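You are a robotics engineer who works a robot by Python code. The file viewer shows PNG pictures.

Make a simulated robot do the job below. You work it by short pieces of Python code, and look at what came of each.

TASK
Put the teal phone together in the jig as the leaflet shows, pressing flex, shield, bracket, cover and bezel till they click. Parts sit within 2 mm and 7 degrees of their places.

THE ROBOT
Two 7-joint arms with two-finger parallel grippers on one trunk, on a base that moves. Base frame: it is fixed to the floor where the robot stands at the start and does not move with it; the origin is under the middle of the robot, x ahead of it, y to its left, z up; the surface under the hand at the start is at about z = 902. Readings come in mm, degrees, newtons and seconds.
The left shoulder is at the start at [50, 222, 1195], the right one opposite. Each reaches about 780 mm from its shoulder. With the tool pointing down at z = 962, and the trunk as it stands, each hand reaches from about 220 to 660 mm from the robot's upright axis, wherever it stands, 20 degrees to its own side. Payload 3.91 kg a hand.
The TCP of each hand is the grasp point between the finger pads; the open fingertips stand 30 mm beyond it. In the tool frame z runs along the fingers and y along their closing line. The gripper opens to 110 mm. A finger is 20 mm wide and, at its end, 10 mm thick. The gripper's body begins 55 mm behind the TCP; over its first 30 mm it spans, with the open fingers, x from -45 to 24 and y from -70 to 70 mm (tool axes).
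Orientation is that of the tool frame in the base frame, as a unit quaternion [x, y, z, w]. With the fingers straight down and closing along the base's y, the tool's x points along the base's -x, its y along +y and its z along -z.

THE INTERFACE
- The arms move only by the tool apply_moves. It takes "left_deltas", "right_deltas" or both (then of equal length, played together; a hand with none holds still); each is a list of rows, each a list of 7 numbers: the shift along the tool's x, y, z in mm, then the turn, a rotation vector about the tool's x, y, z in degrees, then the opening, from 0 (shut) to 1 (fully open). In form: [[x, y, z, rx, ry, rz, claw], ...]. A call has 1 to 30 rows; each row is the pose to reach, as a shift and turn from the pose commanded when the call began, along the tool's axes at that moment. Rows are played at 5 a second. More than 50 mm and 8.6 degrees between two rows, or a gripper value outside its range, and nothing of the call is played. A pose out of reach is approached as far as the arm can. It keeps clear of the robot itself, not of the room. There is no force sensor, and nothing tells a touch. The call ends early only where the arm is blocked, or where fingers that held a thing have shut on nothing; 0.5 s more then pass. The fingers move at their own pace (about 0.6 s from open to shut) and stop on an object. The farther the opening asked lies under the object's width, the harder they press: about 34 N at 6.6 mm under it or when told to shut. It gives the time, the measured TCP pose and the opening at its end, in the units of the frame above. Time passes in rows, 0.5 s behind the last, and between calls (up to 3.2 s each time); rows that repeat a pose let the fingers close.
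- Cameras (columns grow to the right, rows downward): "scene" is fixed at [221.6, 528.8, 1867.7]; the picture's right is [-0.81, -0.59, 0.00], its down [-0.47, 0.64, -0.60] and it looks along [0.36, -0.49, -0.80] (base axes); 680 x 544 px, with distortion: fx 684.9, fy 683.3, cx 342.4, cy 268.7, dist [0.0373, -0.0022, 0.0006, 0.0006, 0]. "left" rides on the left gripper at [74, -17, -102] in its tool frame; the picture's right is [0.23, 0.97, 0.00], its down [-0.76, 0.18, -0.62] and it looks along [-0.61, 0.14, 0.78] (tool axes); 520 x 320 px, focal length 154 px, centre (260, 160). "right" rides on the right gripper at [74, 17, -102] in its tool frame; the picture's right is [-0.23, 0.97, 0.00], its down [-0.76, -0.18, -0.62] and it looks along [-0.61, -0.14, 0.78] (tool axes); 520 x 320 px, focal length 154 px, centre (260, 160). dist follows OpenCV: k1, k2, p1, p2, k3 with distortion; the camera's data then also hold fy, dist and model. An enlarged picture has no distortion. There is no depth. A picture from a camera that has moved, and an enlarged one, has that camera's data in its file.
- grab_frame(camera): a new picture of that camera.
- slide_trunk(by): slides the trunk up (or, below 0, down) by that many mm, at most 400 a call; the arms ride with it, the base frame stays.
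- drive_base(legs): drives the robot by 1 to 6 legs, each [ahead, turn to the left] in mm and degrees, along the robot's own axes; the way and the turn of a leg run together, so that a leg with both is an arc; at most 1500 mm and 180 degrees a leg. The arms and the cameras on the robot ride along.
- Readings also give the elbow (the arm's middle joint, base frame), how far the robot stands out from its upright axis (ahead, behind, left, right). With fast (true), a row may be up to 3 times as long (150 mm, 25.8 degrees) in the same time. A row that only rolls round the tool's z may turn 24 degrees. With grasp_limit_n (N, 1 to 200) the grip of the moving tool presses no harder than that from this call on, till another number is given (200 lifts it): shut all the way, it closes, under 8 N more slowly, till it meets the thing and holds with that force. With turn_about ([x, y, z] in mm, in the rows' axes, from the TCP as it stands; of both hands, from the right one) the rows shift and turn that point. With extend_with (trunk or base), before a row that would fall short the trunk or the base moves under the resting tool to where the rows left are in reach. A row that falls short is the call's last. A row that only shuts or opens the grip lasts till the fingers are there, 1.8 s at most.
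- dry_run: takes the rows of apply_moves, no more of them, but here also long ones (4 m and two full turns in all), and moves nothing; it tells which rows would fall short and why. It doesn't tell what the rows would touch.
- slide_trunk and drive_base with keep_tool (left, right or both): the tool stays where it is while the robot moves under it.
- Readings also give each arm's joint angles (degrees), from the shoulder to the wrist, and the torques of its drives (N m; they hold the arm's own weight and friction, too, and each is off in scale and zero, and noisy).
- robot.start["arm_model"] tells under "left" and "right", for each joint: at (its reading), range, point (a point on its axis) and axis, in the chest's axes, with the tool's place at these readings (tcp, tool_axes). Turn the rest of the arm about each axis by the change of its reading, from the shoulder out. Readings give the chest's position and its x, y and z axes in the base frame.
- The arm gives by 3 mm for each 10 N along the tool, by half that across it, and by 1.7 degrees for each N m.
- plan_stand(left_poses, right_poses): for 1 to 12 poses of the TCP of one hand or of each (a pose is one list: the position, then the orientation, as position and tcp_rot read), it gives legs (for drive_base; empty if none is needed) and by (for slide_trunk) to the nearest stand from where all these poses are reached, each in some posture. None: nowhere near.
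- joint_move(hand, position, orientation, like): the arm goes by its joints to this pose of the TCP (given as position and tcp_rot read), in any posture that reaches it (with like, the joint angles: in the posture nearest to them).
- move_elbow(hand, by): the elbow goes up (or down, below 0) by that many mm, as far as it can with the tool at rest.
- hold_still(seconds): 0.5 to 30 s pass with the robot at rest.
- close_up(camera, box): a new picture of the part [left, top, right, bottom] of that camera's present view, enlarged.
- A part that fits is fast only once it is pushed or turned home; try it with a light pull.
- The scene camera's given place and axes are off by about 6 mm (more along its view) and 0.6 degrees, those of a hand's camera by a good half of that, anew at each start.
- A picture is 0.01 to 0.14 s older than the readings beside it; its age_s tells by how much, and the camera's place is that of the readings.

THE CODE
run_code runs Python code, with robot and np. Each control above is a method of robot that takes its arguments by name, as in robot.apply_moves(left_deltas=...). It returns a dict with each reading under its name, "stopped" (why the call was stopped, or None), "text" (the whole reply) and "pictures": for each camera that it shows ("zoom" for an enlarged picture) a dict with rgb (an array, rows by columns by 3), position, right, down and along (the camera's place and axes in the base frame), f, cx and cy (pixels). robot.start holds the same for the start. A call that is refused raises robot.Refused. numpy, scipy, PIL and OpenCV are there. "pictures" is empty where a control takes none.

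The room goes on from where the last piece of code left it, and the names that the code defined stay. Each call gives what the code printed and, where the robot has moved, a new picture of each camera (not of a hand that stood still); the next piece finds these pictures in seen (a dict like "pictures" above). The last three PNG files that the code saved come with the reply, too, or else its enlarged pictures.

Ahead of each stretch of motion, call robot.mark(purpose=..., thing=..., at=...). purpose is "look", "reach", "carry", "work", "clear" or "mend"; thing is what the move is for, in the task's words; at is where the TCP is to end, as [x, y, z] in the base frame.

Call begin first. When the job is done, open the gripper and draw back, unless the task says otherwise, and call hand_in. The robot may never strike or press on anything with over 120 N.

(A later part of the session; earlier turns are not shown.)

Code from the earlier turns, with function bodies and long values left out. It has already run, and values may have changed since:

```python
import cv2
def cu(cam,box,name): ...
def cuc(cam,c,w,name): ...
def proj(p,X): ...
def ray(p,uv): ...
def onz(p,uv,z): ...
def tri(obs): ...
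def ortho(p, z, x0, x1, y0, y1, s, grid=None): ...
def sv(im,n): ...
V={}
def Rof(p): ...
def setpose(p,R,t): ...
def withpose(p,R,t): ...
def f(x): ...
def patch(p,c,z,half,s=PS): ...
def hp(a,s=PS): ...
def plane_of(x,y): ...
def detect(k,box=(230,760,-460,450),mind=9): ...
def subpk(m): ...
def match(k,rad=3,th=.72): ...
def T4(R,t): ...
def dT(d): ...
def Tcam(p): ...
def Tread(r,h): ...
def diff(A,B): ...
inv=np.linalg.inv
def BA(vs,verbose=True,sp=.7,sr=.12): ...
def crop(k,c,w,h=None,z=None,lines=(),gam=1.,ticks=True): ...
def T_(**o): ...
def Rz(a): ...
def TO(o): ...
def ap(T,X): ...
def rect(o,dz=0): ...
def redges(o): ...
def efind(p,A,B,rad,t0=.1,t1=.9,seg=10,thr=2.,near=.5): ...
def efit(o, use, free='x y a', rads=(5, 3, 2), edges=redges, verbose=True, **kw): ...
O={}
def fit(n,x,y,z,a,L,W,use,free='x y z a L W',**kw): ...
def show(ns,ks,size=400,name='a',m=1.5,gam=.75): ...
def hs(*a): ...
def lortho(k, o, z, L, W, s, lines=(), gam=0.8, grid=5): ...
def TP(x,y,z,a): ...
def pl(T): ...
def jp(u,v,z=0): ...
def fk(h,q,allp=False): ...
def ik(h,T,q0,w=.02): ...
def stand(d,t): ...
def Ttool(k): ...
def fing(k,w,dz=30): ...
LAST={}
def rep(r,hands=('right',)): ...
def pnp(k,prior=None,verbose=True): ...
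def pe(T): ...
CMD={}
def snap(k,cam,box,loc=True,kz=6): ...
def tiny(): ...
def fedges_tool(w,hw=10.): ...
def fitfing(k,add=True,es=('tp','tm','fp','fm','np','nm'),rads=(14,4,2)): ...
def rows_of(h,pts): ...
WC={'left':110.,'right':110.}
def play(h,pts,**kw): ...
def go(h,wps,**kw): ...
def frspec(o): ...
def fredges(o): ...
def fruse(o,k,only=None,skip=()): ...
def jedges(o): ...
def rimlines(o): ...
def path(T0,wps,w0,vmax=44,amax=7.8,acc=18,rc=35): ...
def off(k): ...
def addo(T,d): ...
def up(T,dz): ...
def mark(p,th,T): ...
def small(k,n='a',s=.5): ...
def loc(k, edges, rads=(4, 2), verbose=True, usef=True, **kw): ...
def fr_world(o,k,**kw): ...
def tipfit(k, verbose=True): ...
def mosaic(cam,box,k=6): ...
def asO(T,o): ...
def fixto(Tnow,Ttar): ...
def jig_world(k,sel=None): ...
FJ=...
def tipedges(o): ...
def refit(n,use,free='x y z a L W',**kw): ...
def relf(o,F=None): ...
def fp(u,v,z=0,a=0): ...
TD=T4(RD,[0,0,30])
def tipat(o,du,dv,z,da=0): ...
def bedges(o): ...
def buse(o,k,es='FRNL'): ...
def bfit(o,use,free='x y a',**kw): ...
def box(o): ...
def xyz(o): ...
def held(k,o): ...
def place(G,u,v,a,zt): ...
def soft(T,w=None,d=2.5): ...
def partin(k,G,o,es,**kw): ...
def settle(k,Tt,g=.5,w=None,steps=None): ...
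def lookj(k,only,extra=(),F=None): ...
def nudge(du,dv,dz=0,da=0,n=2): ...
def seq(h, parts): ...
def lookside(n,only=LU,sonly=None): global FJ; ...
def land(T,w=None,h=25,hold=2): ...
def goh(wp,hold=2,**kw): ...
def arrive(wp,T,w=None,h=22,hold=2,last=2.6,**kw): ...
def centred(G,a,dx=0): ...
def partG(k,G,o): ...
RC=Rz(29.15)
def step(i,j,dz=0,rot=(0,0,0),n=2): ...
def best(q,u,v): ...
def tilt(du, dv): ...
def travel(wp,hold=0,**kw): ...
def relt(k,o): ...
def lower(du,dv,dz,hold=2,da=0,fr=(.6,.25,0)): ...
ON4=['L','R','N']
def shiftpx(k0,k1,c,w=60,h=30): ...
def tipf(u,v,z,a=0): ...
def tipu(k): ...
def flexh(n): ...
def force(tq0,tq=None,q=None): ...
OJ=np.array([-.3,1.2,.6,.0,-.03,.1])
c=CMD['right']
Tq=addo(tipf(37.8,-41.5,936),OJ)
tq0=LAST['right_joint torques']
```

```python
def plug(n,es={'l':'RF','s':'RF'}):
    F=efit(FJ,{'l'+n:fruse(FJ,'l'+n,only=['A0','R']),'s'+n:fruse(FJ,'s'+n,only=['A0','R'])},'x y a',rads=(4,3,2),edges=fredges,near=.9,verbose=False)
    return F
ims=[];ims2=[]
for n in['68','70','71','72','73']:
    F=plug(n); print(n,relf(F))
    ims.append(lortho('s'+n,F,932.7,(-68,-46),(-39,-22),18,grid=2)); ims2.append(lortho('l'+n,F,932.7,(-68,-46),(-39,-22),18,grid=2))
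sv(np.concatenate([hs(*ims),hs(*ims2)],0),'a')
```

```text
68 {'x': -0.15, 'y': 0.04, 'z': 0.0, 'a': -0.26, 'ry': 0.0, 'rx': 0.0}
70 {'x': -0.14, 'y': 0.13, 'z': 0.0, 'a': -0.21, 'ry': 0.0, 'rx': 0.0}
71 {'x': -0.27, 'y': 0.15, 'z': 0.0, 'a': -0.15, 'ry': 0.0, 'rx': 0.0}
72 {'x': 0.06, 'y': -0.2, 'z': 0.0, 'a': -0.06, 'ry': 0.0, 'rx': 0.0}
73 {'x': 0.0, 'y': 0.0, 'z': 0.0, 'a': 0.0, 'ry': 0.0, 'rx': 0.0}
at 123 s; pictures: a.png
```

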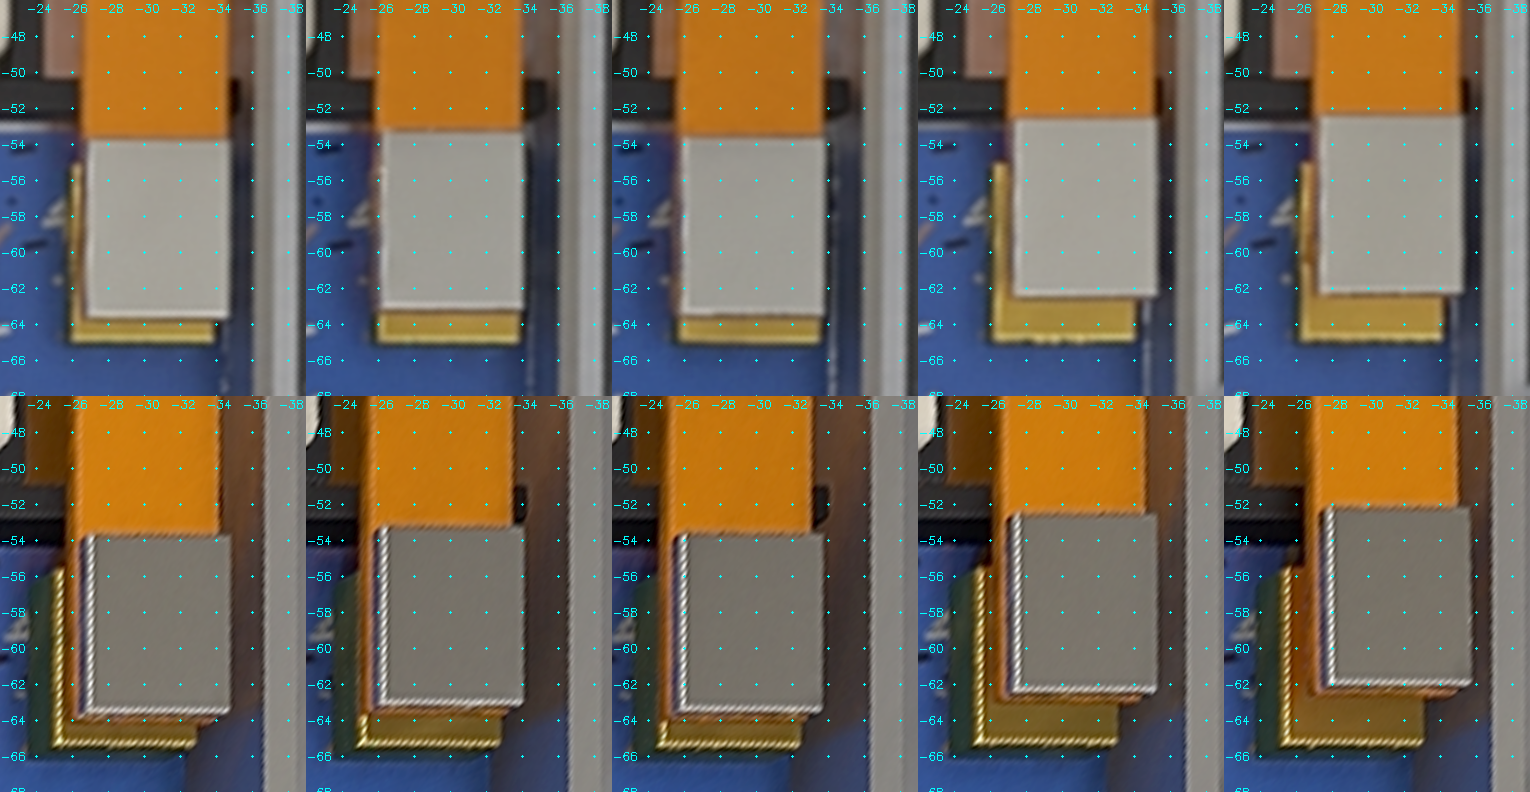

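```python
print(pe(CMD['right']), WC, FJ)
```

```text
[473.73 157.75 957.1    0.    -0.03  -9.45] {'left': np.float64(110.0), 'right': np.float64(14.0)} {'x': 444.635384749638, 'y': 203.22547908469937, 'z': 934.4, 'a': -9.403110453929923, 'L': 162, 'W': 76, 'hr': 3.2, 'hf': 5.3, 'A0': -52, 'A1': -50, 'B0': 32, 'B1': 34, 'C0': 6, 'C1': 8, 'D0': -25, 'D1': -23, 'E0': 14, 'E1': 16, 'Y': 59, 'r0': 41, 'r1': 57, 's0': 18, 's1': 34, 'ry': 0, 'rx': 0}
at 123 s; pictures: none, as the robot has not moved
```

```python
print([k for k in V.keys()][-20:])
print(O)
p=robot.grab_frame(camera='scene')['pictures']['scene']; sv(p['rgb'],'a')
p=robot.grab_frame(camera='right')['pictures']['right']; sv(p['rgb'],'b')
p=robot.grab_frame(camera='left')['pictures']['left']; sv(p['rgb'],'c')
```

```text
['r66', 'r67', 'r68', 'l68', 's68', 'r69', 'l69', 's69', 'r70', 'l70', 's70', 'r71', 'l71', 's71', 'r72', 'l72', 's72', 'r73', 'l73', 's73']
{'cover': {'x': 493.8474996265064, 'y': -130.1711176281079, 'z': np.float64(916.8698448535154), 'a': -9.26378502558837, 'L': 162, 'W': 76, 'h': 1}, 'batt': {'x': 441.16709599916527, 'y': -213.99494771513056, 'z': np.float64(920.0698448535154), 'a': -9.2796066291847, 'L': 80.76420942498918, 'W': 57.67602133712234, 'h': 4.2}, 'main': {'x': 651.7793986241853, 'y': -42.93174893954478, 'z': 916.8312817994713, 'a': -9.288783848088505, 'L': 44, 'W': 49, 'h': 0.16176457171638597}, 'shield': {'x': 598.6067668886081, 'y': -347.1991664427722, 'z': 916.7327270109001, 'a': -9.284173247983805, 'L': 44.40983378091561, 'W': 49.01670993632809, 'h': 0.5}, 'sub': {'x': 657.5952393012943, 'y': -414.06943846866733, 'z': np.float64(908.8698448535154), 'a': -7.8767851066733945, 'L': 41, 'W': 26, 'h': 1}, 'brk': {'x': 514.4091665252174, 'y': -331.23933742303126, 'z': 908.678881986448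, 'a': 5.162144539933579, 'L': 69.96238676196023, 'W': 26.04458867664955, 'h': 0.717181765524213}, 'bez': {'x': 544.8950449591563, 'y': -413.13928686476896, 'z': 910.3514760288391, 'a': 0.9301310377144171, 'L': 42.55285700566371, 'W': 20.425445947405116}, 'spk': {'x': 413.19619457696916, 'y': -284.55000283830196, 'z': np.float64(911.4698448535154), 'a': -27.202129914204363, 'L': 25.7, 'W': 26.7, 'h': 3.6}, 'flex': {'x': 451.3572810773579, 'y': -376.01624164332816, 'z': 916.7598761223384, 'a': -9.25472314062059, 'L': 108, 'W': 7.202891859065431, 'h': 0.6}, 'ycam': {'x': 518.1354777470433, 'y': -194.22981060270595, 'z': np.float64(911.8698448535154), 'a': -1.2496432012221317, 'L': 19, 'W': 19, 'h': 4}, 'rcam': {'x': 410.5311389153211, 'y': -339.6628560964743, 'z': np.float64(911.8698448535154), 'a': 0.07926614860687722, 'L': 15, 'W': 15, 'h': 4}, 'frame': {'x': 511.51408145414337, 'y': -20.946329635714093, 'z': 924.2267159042793, 'a': -9.238311039672158, 'L': 161.8423507033982, 'W': 74.97508014349425}}
at 123 s; pictures: a.png, b.png, c.png
```

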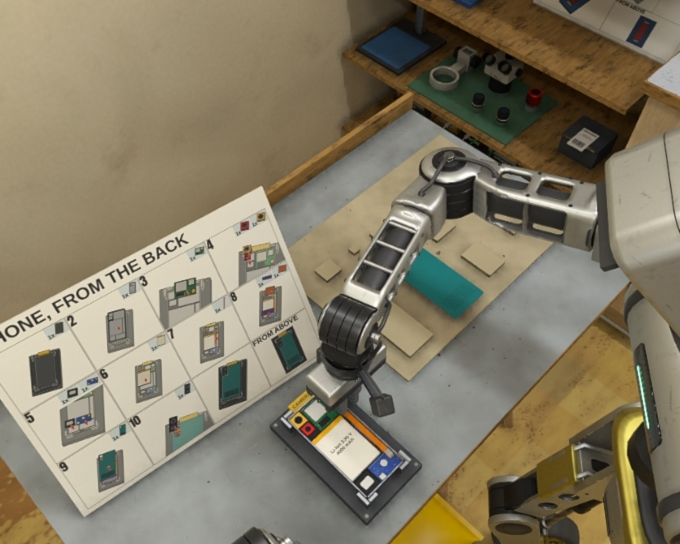

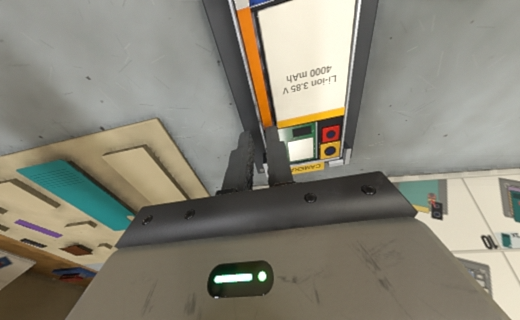

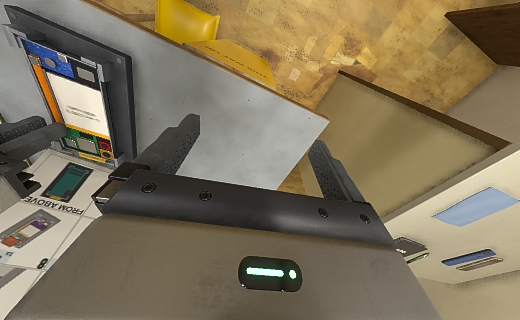

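```python
a=robot.close_up(camera='scene',box=[170,250,320,400])['pictures']['zoom']['rgb']; print(a.shape); 
b=robot.close_up(camera='scene',box=[175,300,255,380])['pictures']['zoom']['rgb']
c=robot.close_up(camera='scene',box=[230,255,310,335])['pictures']['zoom']['rgb']
sv(a,'a'); sv(b,'b'); sv(c,'c')
```

```text
(545, 680, 3)
at 123 s; pictures: a.png, b.png, c.png
```

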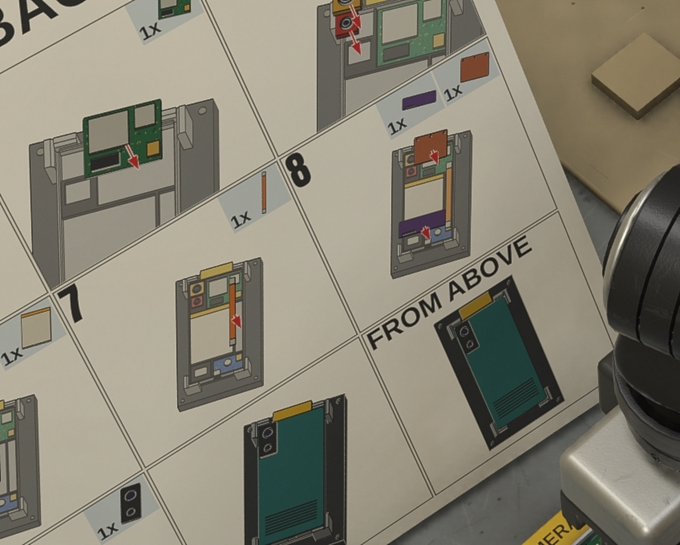

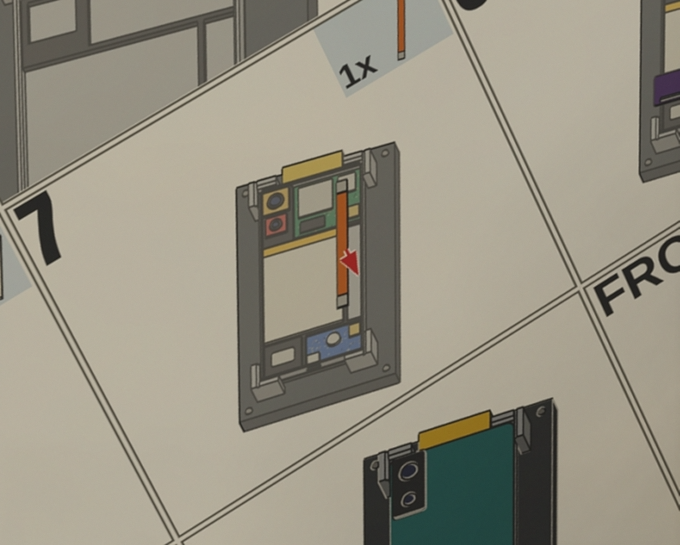

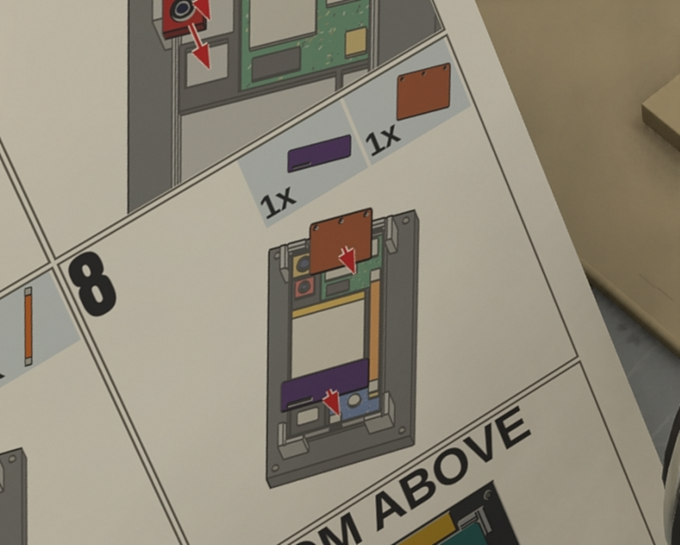

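```python
ims=[lortho(k,FJ,932.5,(-72,56),(-42,-18),6) for k in ['l68','l70','l71','l72','l73']]
sv(hs(*ims),'a')
ims=[lortho(k,FJ,932.5,(-72,56),(-42,-18),6) for k in ['s68','s70','s71','s72','s73']]
sv(hs(*ims),'b')
ims=[lortho(k,FJ,932.5,(-72,56),(-42,-18),6) for k in ['r68','r69','r70','r71','r72','r73']]
sv(hs(*ims),'c')
```

```text
at 123 s; pictures: a.png, b.png, c.png
```

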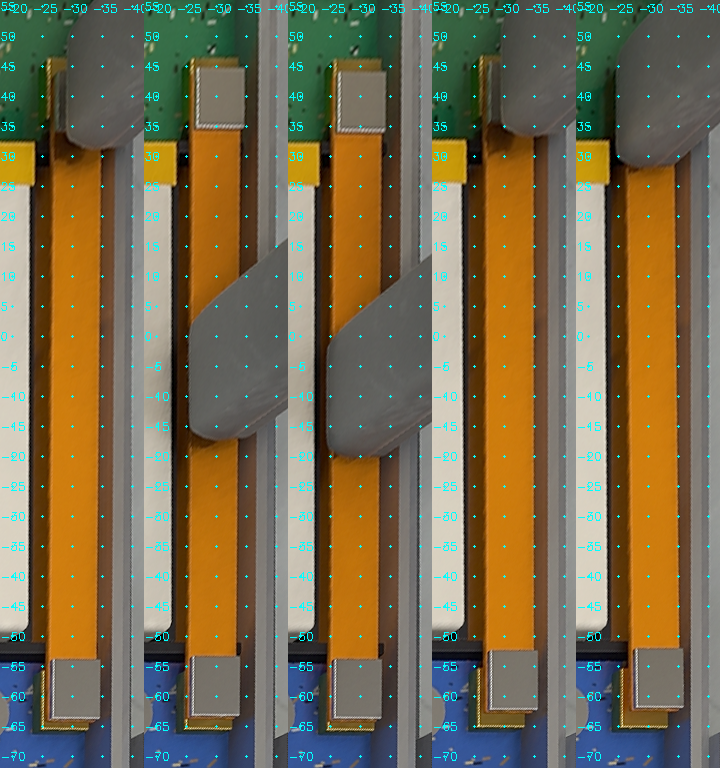

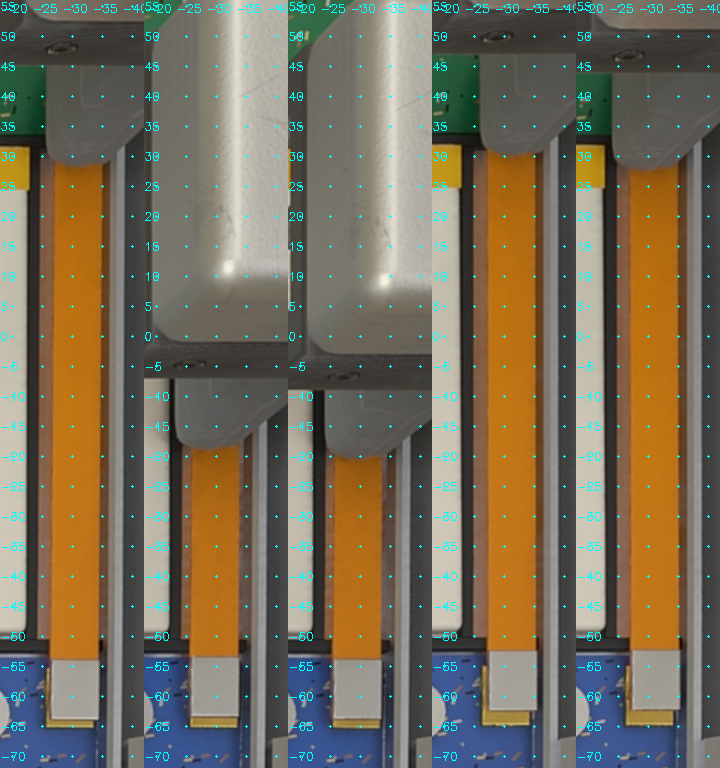

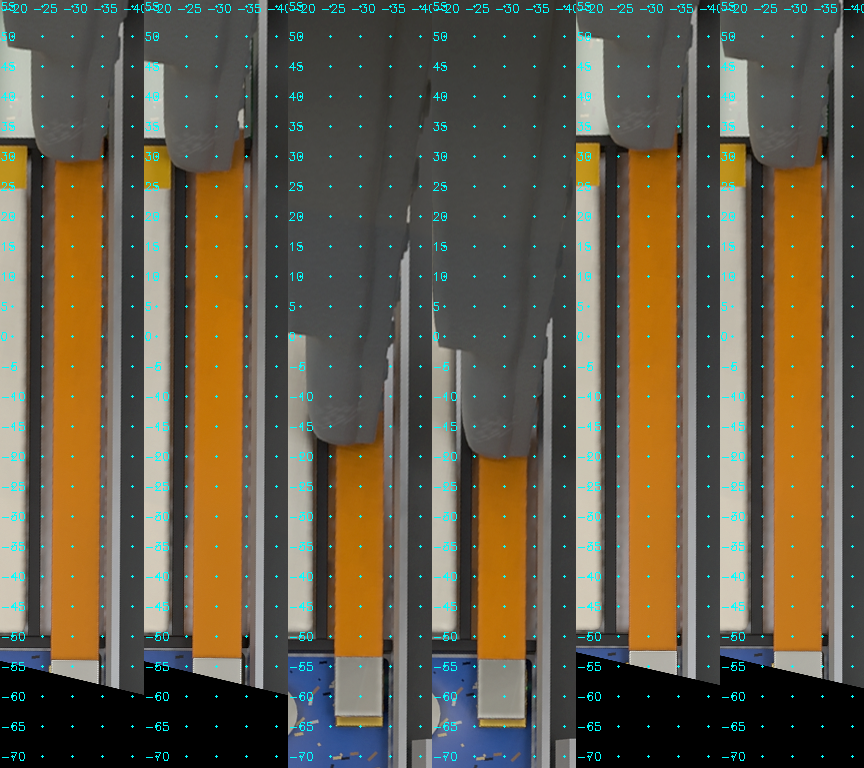

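```python
print(LAST['right_joint torques'], tq0 if 'tq0' in globals() else None)
Tn=addo(CMD['right'],np.r_[RC@[-1,1,0],0,0,0]); mark('work','flex',Tn)
step(-1,1,0,n=3)
force(tq0)
lookj('r74',['L','R'],jig_world('',['FL'])); tipu('r73'); tipu('r74')
lookside('74',['A0','R'])
ims=[lortho(k,FJ,932.5,(-82,56),(-42,-18),6) for k in ['l73','l74','s73','s74','r73','r74']]
sv(hs(*ims),'a')
```

```text
[9.05, 0.32, 3.88, 0.38, -0.13, -0.64, -0.07] [12.46, -0.08, 6.94, 0.65, -0.19, -0.12, 0.06]
t 123.9 stopped None chest [52.4, 12.9, 1195.3]
right [474.3, 158.2, 963.0] [ 0.36 -0.2  -9.52] w 13.7 q [79.2, 27.5, -84.4, 97.4, -99.7, 91.6, -71.9] tq [8.74, -0.85, 3.51, 0.72, 0.37, -0.64, 0.01]
  cmd [472.37 158.14 957.1    0.    -0.03  -9.45] 14.0 rows 3
  !! ["right joints allow a turn about the tool's z of: [250.0, -100.0]"]
force on part (N, base axes) [-1.8  1.1 -9.9]
r74 loc feat 59 0.33 edges -0.2 -0.0 1.1 1.0 -0.3 0.0 -0.2 1.2 1.1
  seen [474.49 156.64 962.17   0.34  -0.27  -9.61] -read [ 0.19 -1.56 -0.83 -0.03 -0.06 -0.09] -cmd [ 2.12 -1.49  5.07  0.29 -0.29 -0.16]
tips {'x': 37.99, 'y': -41.22, 'z': -2.17, 'a': -0.14, 'ry': -0.12, 'rx': 0.18} z 932.23
tips {'x': 37.2, 'y': -40.9, 'z': -2.23, 'a': -0.21, 'ry': -0.27, 'rx': 0.34} z 932.17
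{'x': 444.06, 'y': 203.65, 'z': 934.4, 'a': -9.36, 'L': 162, 'W': 76, 'hr': 3.2, 'hf': 5.3, 'A0': -52, 'A1': -50, 'B0': 32, 'B1': 34, 'C0': 6, 'C1': 8, 'D0': -25, 'D1': -23, 'E0': 14, 'E1': 16, 'Y': 59, 'r0': 41, 'r1': 57, 's0': 18, 's1': 34, 'ry': 0, 'rx': 0}
    l74.A0f:22/-0.2/0.2 l74.R:35/0.3/0.5 s74.A0f:14/0.3/0.3 s74.R:33/-0.2/0.2
frame moved {'x': -0.64, 'y': 0.32, 'z': 0.0, 'a': 0.05, 'ry': 0.0, 'rx': 0.0}
at 124 s; pictures: scene, a.png
```

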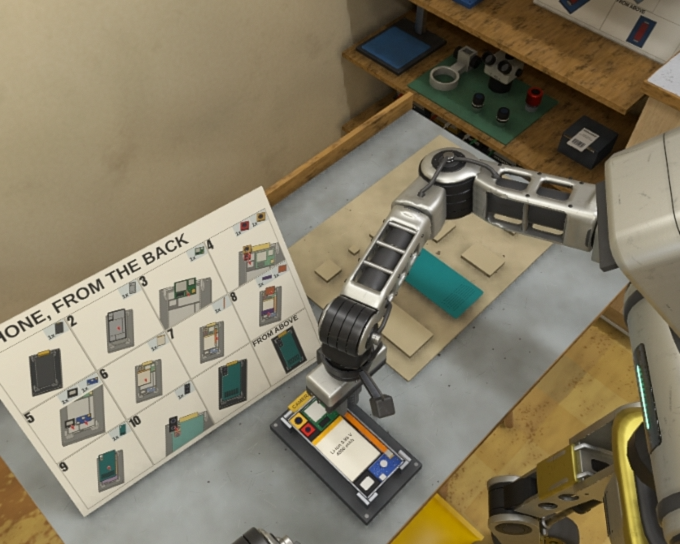

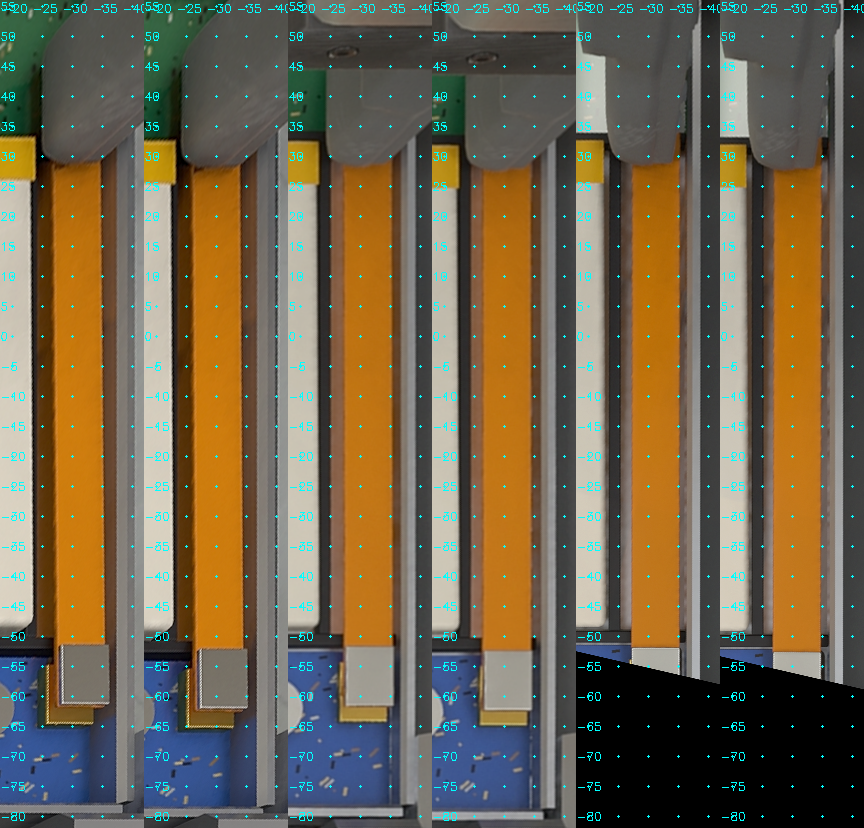

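```python
Tn=addo(CMD['right'],np.r_[RC@[-1,1,0],0,0,0]); mark('work','flex',Tn)
F74=dict(FJ)
step(-1,1,0,n=3)
force(tq0)
lookj('r75',['L','R'],jig_world('',['FL'])); tipu('r74'); tipu('r75')
lookside('75',['A0','R'])
ims=[lortho(k,F74 if k[1:]=='74' else FJ,932.5,(-82,56),(-42,-18),6) for k in ['l74','l75','s74','s75','r74','r75']]
sv(hs(*ims),'a')
```

```text
t 124.6 stopped None chest [52.7, 13.0, 1195.3]
right [473.8, 158.4, 963.0] [ 0.26 -0.32 -9.64] w 13.7 q [79.2, 27.4, -84.4, 97.7, -99.8, 91.6, -71.5] tq [8.45, -1.26, 3.37, 1.14, 0.92, -0.59, -0.01]
  cmd [471.01 158.52 957.1    0.    -0.03  -9.45] 14.0 rows 3
  !! ["right joints allow a turn about the tool's z of: [250.0, -100.0]"]
force on part (N, base axes) [-3.6  0.5 -9.5]
r75 loc feat 60 0.22 edges -0.0 -0.1 0.1 0.1 -0.2 0.1 -0.2 0.2 0.2
  seen [474.05 157.05 962.21   0.36  -0.4   -9.74] -read [ 0.25 -1.35 -0.79  0.09 -0.09 -0.1 ] -cmd [ 3.04 -1.48  5.11  0.29 -0.43 -0.29]
tips {'x': 37.8, 'y': -41.25, 'z': -2.23, 'a': -0.25, 'ry': -0.27, 'rx': 0.34} z 932.17
tips {'x': 37.38, 'y': -40.92, 'z': -2.19, 'a': -0.39, 'ry': -0.4, 'rx': 0.36} z 932.21
{'x': 443.79, 'y': 203.81, 'z': 934.4, 'a': -9.24, 'L': 162, 'W': 76, 'hr': 3.2, 'hf': 5.3, 'A0': -52, 'A1': -50, 'B0': 32, 'B1': 34, 'C0': 6, 'C1': 8, 'D0': -25, 'D1': -23, 'E0': 14, 'E1': 16, 'Y': 59, 'r0': 41, 'r1': 57, 's0': 18, 's1': 34, 'ry': 0, 'rx': 0}
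    l75.A0f:22/-0.3/0.4 l75.R:35/0.5/0.8 s75.A0f:14/0.3/0.3 s75.R:33/-0.3/0.3
frame moved {'x': -0.29, 'y': 0.12, 'z': 0.0, 'a': 0.11, 'ry': 0.0, 'rx': 0.0}
at 125 s; pictures: scene, a.png
```

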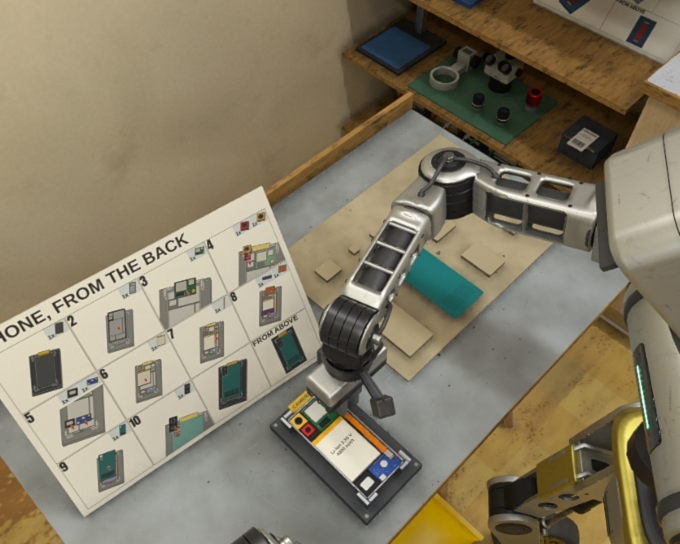

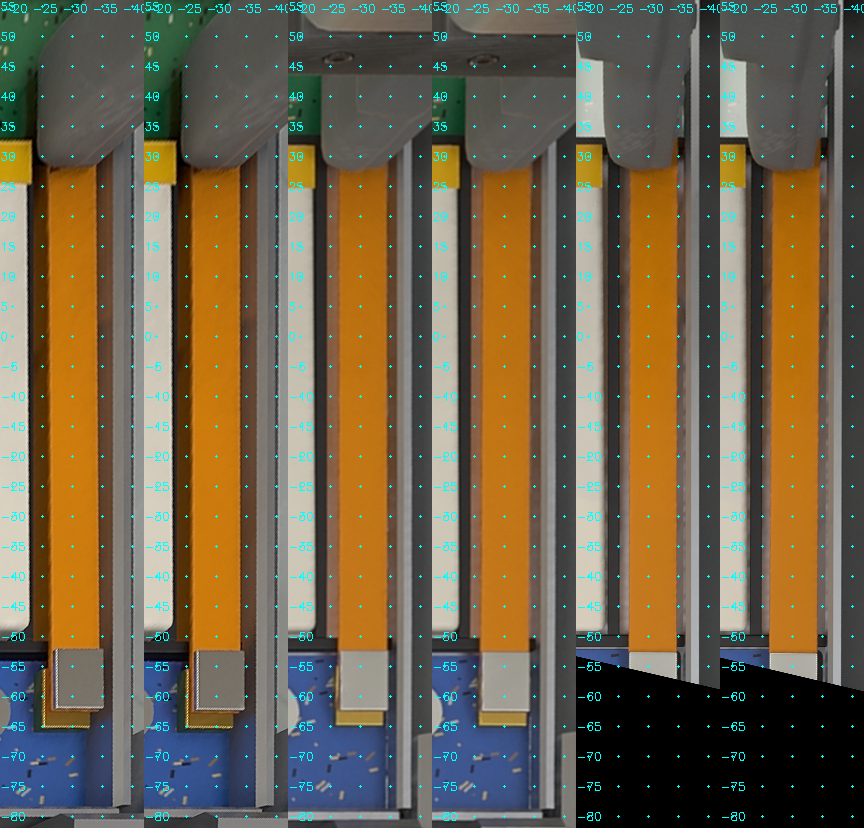

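```python
Tn=up(CMD['right'],8); mark('work','flex',Tn)
F75=dict(FJ); c=CMD['right']
play('right',[(up(c,d),14) for d in (1.5,2.8,3.8,4.8,6.2,8)])
force(tq0)
lookj('r76',['L','R'],jig_world('',['FL'])); tipu('r75'); tipu('r76')
lookside('76',['A0','R'])
ims=[lortho(k,F75 if k[1:]=='75' else FJ,932.5,(-82,56),(-42,-18),6) for k in ['l75','l76','s75','s76','r75','r76']]
sv(hs(*ims),'a')
```

```text
t 126.1 stopped None chest [51.7, 13.1, 1194.7]
right [471.9, 159.4, 964.0] [-0.11 -0.01 -9.52] w 13.7 q [79.5, 27.0, -84.2, 97.5, -99.1, 92.2, -71.6] tq [12.85, -0.08, 7.19, 0.35, 0.02, 0.02, -0.05]
  cmd [471.01 158.52 965.1    0.    -0.03  -9.45] 14 rows 6
  !! ["right joints allow a turn about the tool's z of: [250.0, -100.0]"]
force on part (N, base axes) [ 0.2 -0.1  0.9]
r76 loc feat 63 0.18 edges 0.1 -0.3 -0.1 -0.2 -0.2 0.1 -0.2 -0.1 -0.1
  seen [471.81 158.59 964.77  -0.03   0.02  -9.48] -read [-0.09 -0.81  0.77  0.09  0.02  0.04] -cmd [ 0.81  0.07 -0.33 -0.03  0.06 -0.03]
tips {'x': 37.59, 'y': -41.11, 'z': -2.19, 'a': -0.5, 'ry': -0.4, 'rx': 0.36} z 932.21
tips {'x': 34.91, 'y': -40.15, 'z': 0.37, 'a': -0.24, 'ry': 0.02, 'rx': -0.03} z 934.77
{'x': 443.76, 'y': 203.63, 'z': 934.4, 'a': -9.46, 'L': 162, 'W': 76, 'hr': 3.2, 'hf': 5.3, 'A0': -52, 'A1': -50, 'B0': 32, 'B1': 34, 'C0': 6, 'C1': 8, 'D0': -25, 'D1': -23, 'E0': 14, 'E1': 16, 'Y': 59, 'r0': 41, 'r1': 57, 's0': 18, 's1': 34, 'ry': 0, 'rx': 0}
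    l76.A0f:22/-0.2/0.2 l76.R:35/0.1/0.1 s76.A0f:13/0.4/0.4 s76.R:32/-0.9/0.9
frame moved {'x': -0.0, 'y': -0.18, 'z': 0.0, 'a': -0.22, 'ry': 0.0, 'rx': 0.0}
at 126 s; pictures: scene, a.png
```

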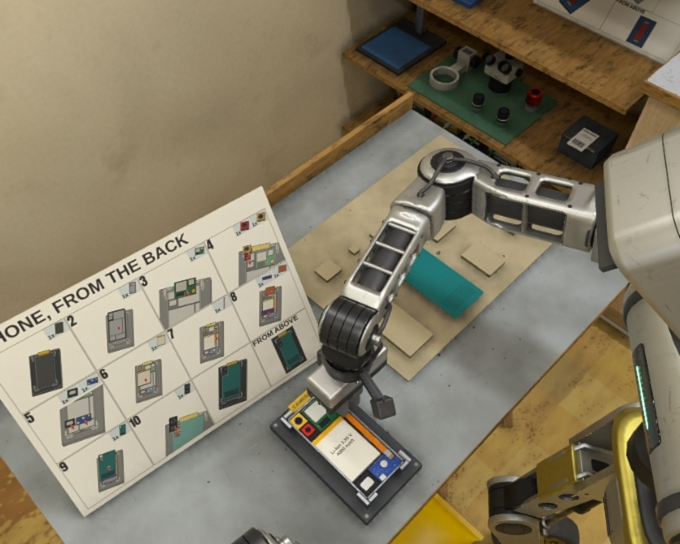

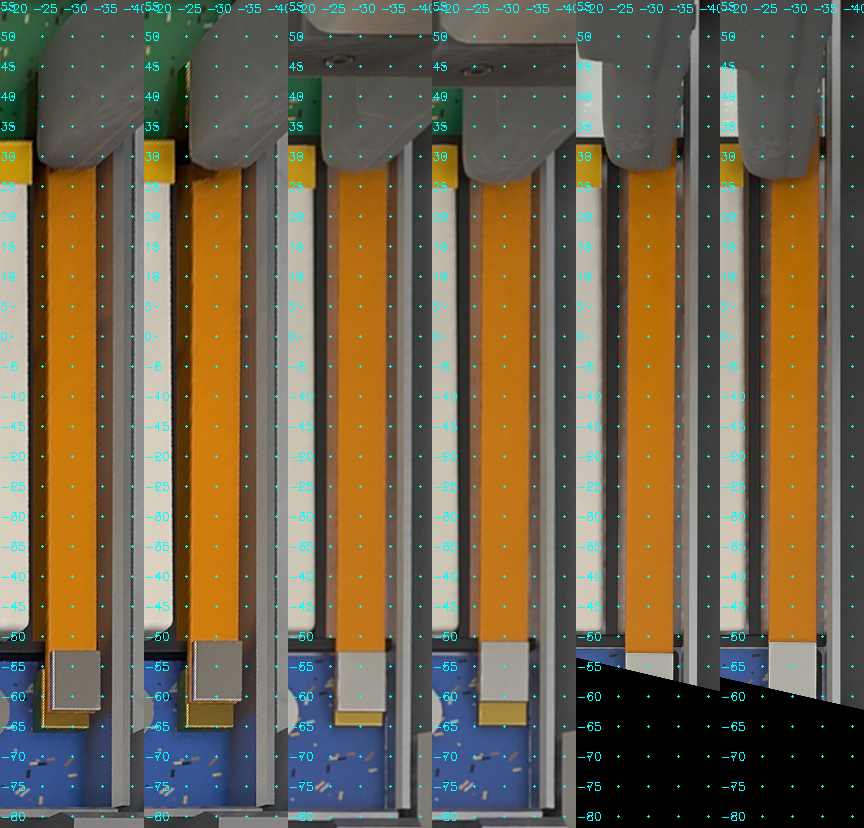

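```python
for k in ['r68','r69','r70','r71','r72','r73']: 
    print(k,end=' '); tipu(k); print('    cmd',relf(asO(V[k]['cmd']@inv(TD),{})))
r=robot.close_up(camera='scene',box=[245,280,295,330])['pictures']['zoom']; sv(r['rgb'],'a')
r=robot.close_up(camera='scene',box=[85,445,135,495])['pictures']['zoom']; sv(r['rgb'],'b')
sv(crop('l76',ap(fp(35,-30,934),[0,0,0]),260,gam=.7),'c')
```

```text
r68 tips {'x': 38.35, 'y': -42.32, 'z': 1.38, 'a': -0.5, 'ry': 0.02, 'rx': -0.02} z 935.78
    cmd {'x': 38.11, 'y': -40.52, 'z': 2.3, 'a': -0.2, 'ry': -0.03, 'rx': 0.01}
r69 tips {'x': 38.27, 'y': -40.23, 'z': -2.28, 'a': -0.5, 'ry': -0.02, 'rx': 0.26} z 932.12
    cmd {'x': 38.11, 'y': -39.92, 'z': -7.0, 'a': -0.2, 'ry': -0.03, 'rx': 0.01}
r70 tips {'x': -8.17, 'y': -40.22, 'z': 0.14, 'a': 0.02, 'ry': 0.02, 'rx': -0.06} z 934.54
    cmd {'x': -9.11, 'y': -40.51, 'z': 2.0, 'a': -0.04, 'ry': -0.03, 'rx': 0.0}
r71 tips {'x': -9.01, 'y': -41.9, 'z': -2.71, 'a': -0.01, 'ry': -0.11, 'rx': 0.34} z 931.69
    cmd {'x': -9.41, 'y': -41.51, 'z': -7.6, 'a': -0.04, 'ry': -0.03, 'rx': 0.0}
r72 tips {'x': 40.06, 'y': -41.74, 'z': 1.98, 'a': -0.04, 'ry': 0.16, 'rx': -0.16} z 936.38
    cmd {'x': 37.92, 'y': -40.53, 'z': 2.2, 'a': 0.01, 'ry': -0.03, 'rx': 0.0}
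r73 tips {'x': 38.97, 'y': -41.44, 'z': -2.17, 'a': -0.09, 'ry': -0.12, 'rx': 0.18} z 932.23
    cmd {'x': 37.12, 'y': -40.33, 'z': -7.3, 'a': 0.01, 'ry': -0.03, 'rx': 0.0}
at 126 s; pictures: a.png, b.png, c.png
```

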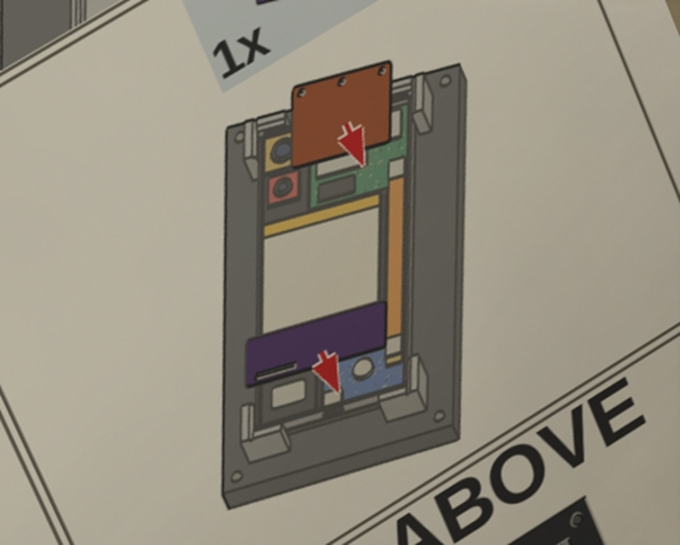

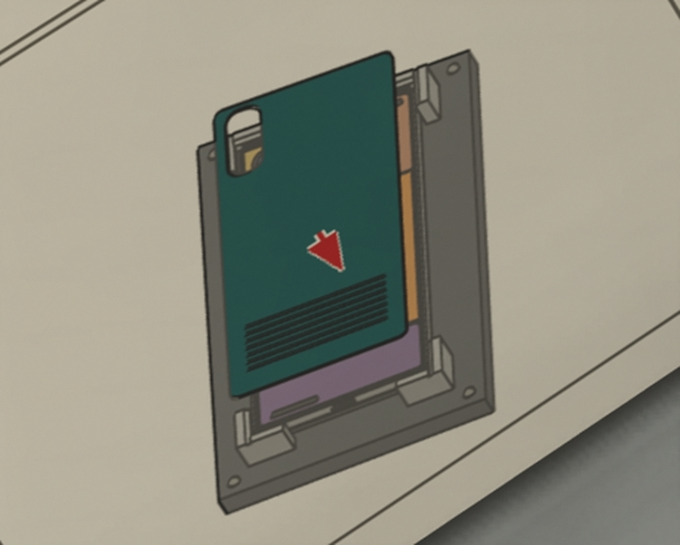

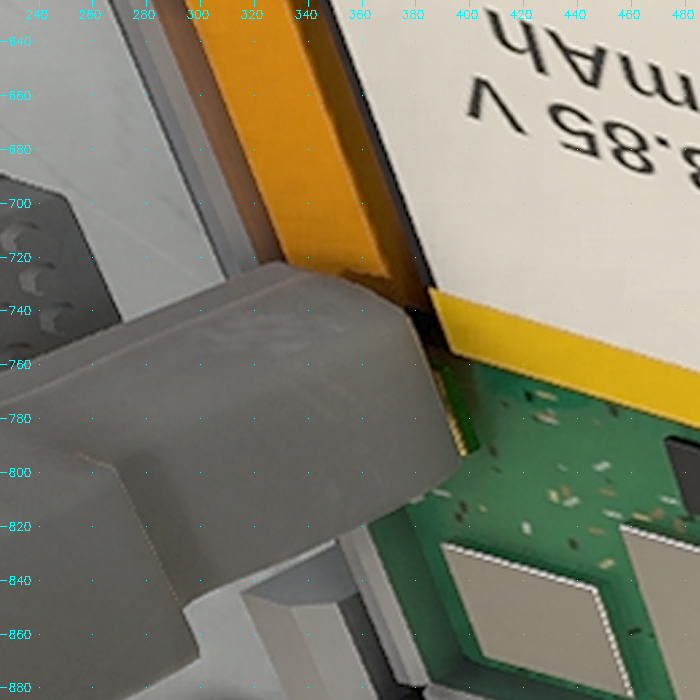

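```python
def cu(box,n=4):
    return np.mean([robot.close_up(camera='scene',box=box)['pictures']['zoom']['rgb'].astype(np.float32) for _ in range(n)],0)
P8=cu([245,280,295,330]); P7=cu([187,316,237,366])
sv(hs(P7.astype(np.uint8),P8.astype(np.uint8)),'a')
```

```text
at 126 s; pictures: a.png
```

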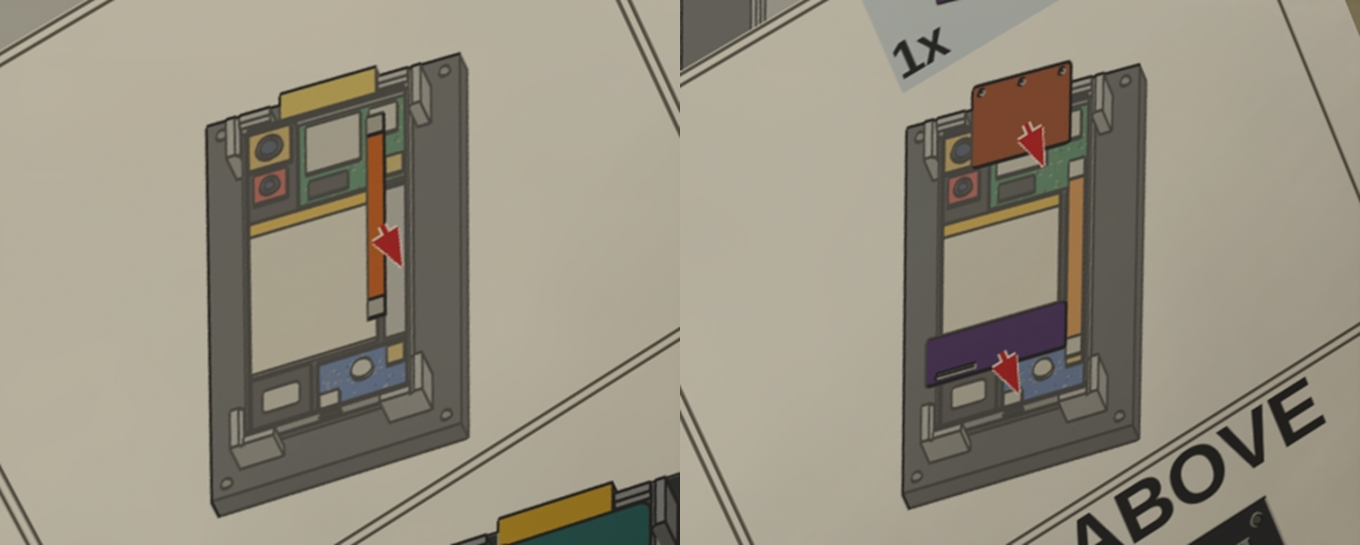

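```python
p7=np.float32([[206,127],[460,53],[462,423],[212,500]]); p8=np.float32([[906,127],[1140,64],[1133,424],[902,493]])-[680,0]
H0=cv2.getPerspectiveTransform(p7,np.float32(p8))
g7=P7.mean(2); g8=P8.mean(2)
m=np.zeros(g8.shape,np.uint8); cv2.fillPoly(m,[np.int32([[215,120],[475,50],[470,445],[215,520]])],255)
cv2.fillPoly(m,[np.int32([[270,50],[400,50],[400,170],[270,175]]),np.int32([[240,330],[410,290],[410,350],[350,400],[240,395]]),np.int32([[360,100],[410,100],[410,370],[360,370]])],0)
m[50:175,270:400]=0; m[100:370,360:410]=0
cc,H1=cv2.findTransformECC(g7,g8,H0.astype(np.float32),cv2.MOTION_HOMOGRAPHY,(3,200,1e-7),m,3); print(cc)
W8=cv2.warpPerspective(P8,H1,(680,545),flags=cv2.INTER_CUBIC|cv2.WARP_INVERSE_MAP)
def zz(I,b,z=7): return np.clip(cv2.resize(I[b[1]:b[3],b[0]:b[2]],None,fx=z,fy=z,interpolation=cv2.INTER_CUBIC)*1.4,0,255).astype(np.uint8)
sv(hs(zz(P7,[345,300,425,400]),zz(W8,[345,300,425,400])),'a')
sv(hs(zz(P7,[345,100,425,200]),zz(W8,[345,100,425,200])),'b')
```

```text
0.9969838381884146
at 126 s; pictures: a.png, b.png
```

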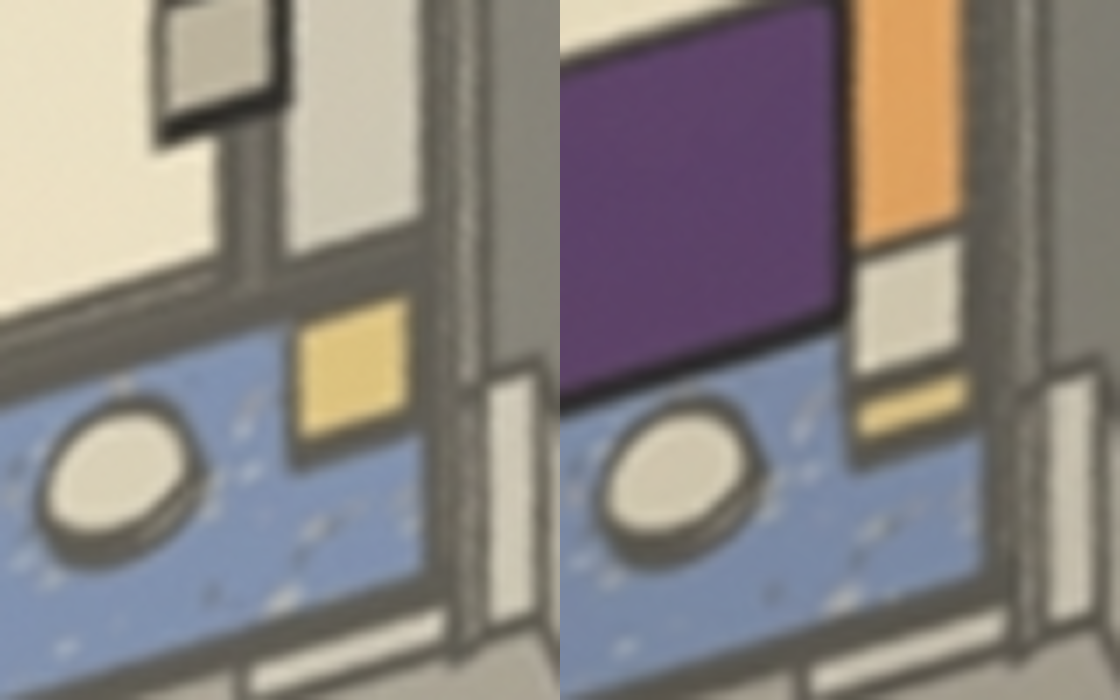

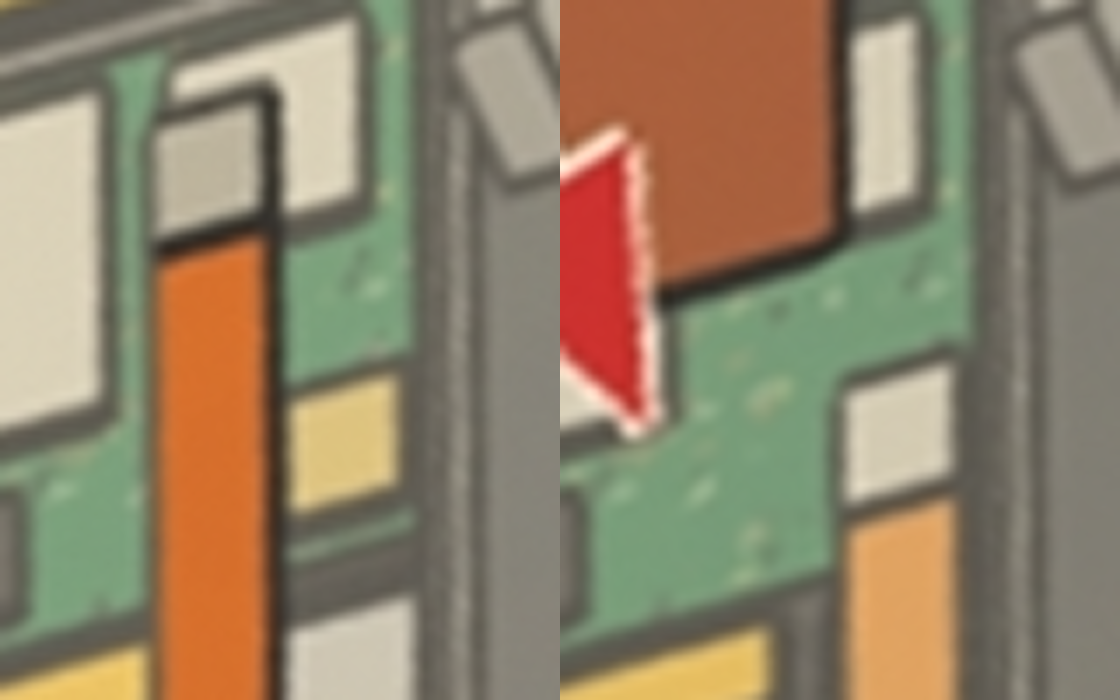

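```python
o=asO(fp(-7,-30,932.15),dict(L=108,W=8,h=.6))
o=efit(o,{'r76':[('R',.3,.85),('L',.15,.7)],'l76':[('R',.3,.88)],'s76':[('R',.3,.88)]},'y z a ry W',rads=(5,3,2),near=.9); print('flex',relf(o))
pl=asO(fp(-56,-30,932.7),dict(L=10,W=8,h=.6))
ims=[lortho(k,FJ,932.7,(-70,-44),(-42,-20),20,lines=[rect(pl)]) for k in ['l76','s76','r76']]
sv(hs(*ims),'a')
```

```text
{'L': 108, 'W': 7.89, 'h': 0.6, 'x': np.float64(431.92), 'y': 174.83, 'z': 932.22, 'a': -9.88, 'ry': 0.05, 'rx': np.float64(0.0)}
    r76.R:40/0.0/0.1 r76.L:40/0.0/0.2 l76.R:29/0.0/0.0 s76.R:25/-0.1/0.1
flex {'x': -6.94, 'y': -30.35, 'z': -2.18, 'a': -0.42, 'ry': 0.05, 'rx': -0.0}
at 126 s; pictures: a.png
```

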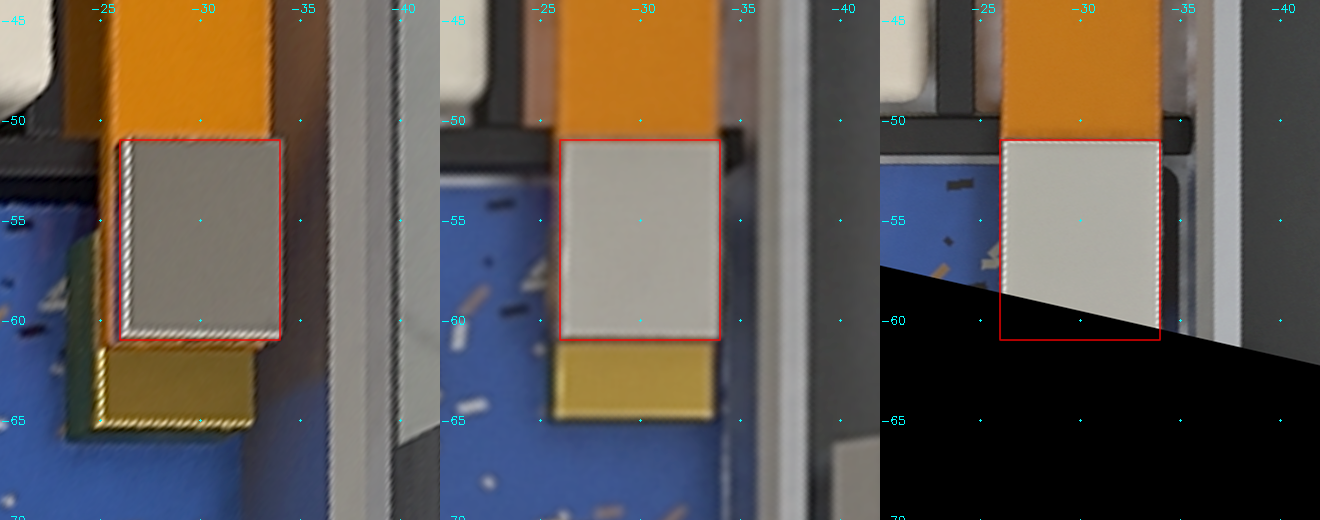

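```python
F76=dict(FJ); FX76=o; c=CMD['right']; Rf=Rz(FJ['a'])
def sh(T,du,dv,dz): return addo(T,np.r_[Rz(FJ['a'])@[du,dv,dz],0,0,0])
mark('work','flex',sh(c,4,-.7,-8.5))
pts=[sh(c,2.5,-.4,0),sh(c,4,-.7,-1),sh(c,4,-.7,-3.5),sh(c,4,-.7,-6.5),sh(c,4,-.7,-8.5),sh(c,4,-.7,-8.5),sh(c,3,.3,-7),sh(c,2,1.3,-5),sh(c,2,1.3,-3.5),sh(c,2,1.3,-1.5),sh(c,2,1.3,1.5)]
play('right',[(p,14) for p in pts])
lookj('r77',['L','R'],jig_world('',['FL'])); tipu('r77')
lookside('77',['A0','R'])
o=efit(FX76,{'r77':[('R',.3,.85),('L',.15,.7)],'l77':[('R',.3,.88)],'s77':[('R',.3,.88)]},'y z a ry',rads=(5,3,2),near=.9); print('flex',relf(o))
pl=asO(fp(-56,-30,932.7),dict(L=10,W=8,h=.6))
ims=[lortho(k,FJ,932.7,(-70,-44),(-42,-20),20,lines=[rect(pl)]) for k in ['l77','s77','r77']]
sv(hs(*ims),'a')
ims=[lortho(k,F76 if k[1:]=='76' else FJ,932.5,(-82,56),(-42,-18),6) for k in ['l76','l77','s76','s77','r76','r77']]
sv(hs(*ims),'b')
```

```text
t 128.7 stopped None chest [51.7, 13.1, 1194.7]
right [472.5, 160.0, 966.6] [-0.12  0.1  -9.4 ] w 13.7 q [79.7, 27.0, -84.1, 97.2, -98.9, 92.3, -71.9] tq [13.16, 0.56, 7.32, 0.62, 0.04, 0.05, 0.04]
  cmd [473.19 159.48 966.6    0.    -0.03  -9.45] 14 rows 11
  !! ["right joints allow a turn about the tool's z of: [250.0, -100.0]"]
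r77 loc feat 68 0.41 edges -0.2 -0.0 1.0 1.0 -0.3 0.0 -0.2 1.2 1.1
  seen [472.95 158.58 966.47   0.04   0.06  -9.43] -read [ 0.45 -1.42 -0.13  0.16 -0.07 -0.03] -cmd [-0.24 -0.9  -0.13  0.05  0.09  0.02]
tips {'x': 36.17, 'y': -39.62, 'z': 2.07, 'a': 0.03, 'ry': 0.06, 'rx': 0.04} z 936.47
{'x': 443.79, 'y': 203.94, 'z': 934.4, 'a': -9.38, 'L': 162, 'W': 76, 'hr': 3.2, 'hf': 5.3, 'A0': -52, 'A1': -50, 'B0': 32, 'B1': 34, 'C0': 6, 'C1': 8, 'D0': -25, 'D1': -23, 'E0': 14, 'E1': 16, 'Y': 59, 'r0': 41, 'r1': 57, 's0': 18, 's1': 34, 'ry': 0, 'rx': 0}
    l77.A0f:22/-0.2/0.2 l77.R:36/1.4/1.4 s77.A0f:12/0.4/0.4 s77.R:33/-0.1/0.1
frame moved {'x': -0.02, 'y': 0.31, 'z': 0.0, 'a': 0.08, 'ry': 0.0, 'rx': 0.0}
{'L': 108, 'W': 7.89, 'h': 0.6, 'x': np.float64(431.92), 'y': 175.28, 'z': 932.01, 'a': -9.79, 'ry': -0.06, 'rx': np.float64(0.0)}
    r77.R:40/-0.2/0.2 r77.L:40/-0.1/0.2 l77.R:29/-0.0/0.0 s77.R:25/0.6/0.6
flex {'x': -7.04, 'y': -30.21, 'z': -2.39, 'a': -0.41, 'ry': -0.06, 'rx': -0.0}
at 129 s; pictures: scene, a.png, b.png
```

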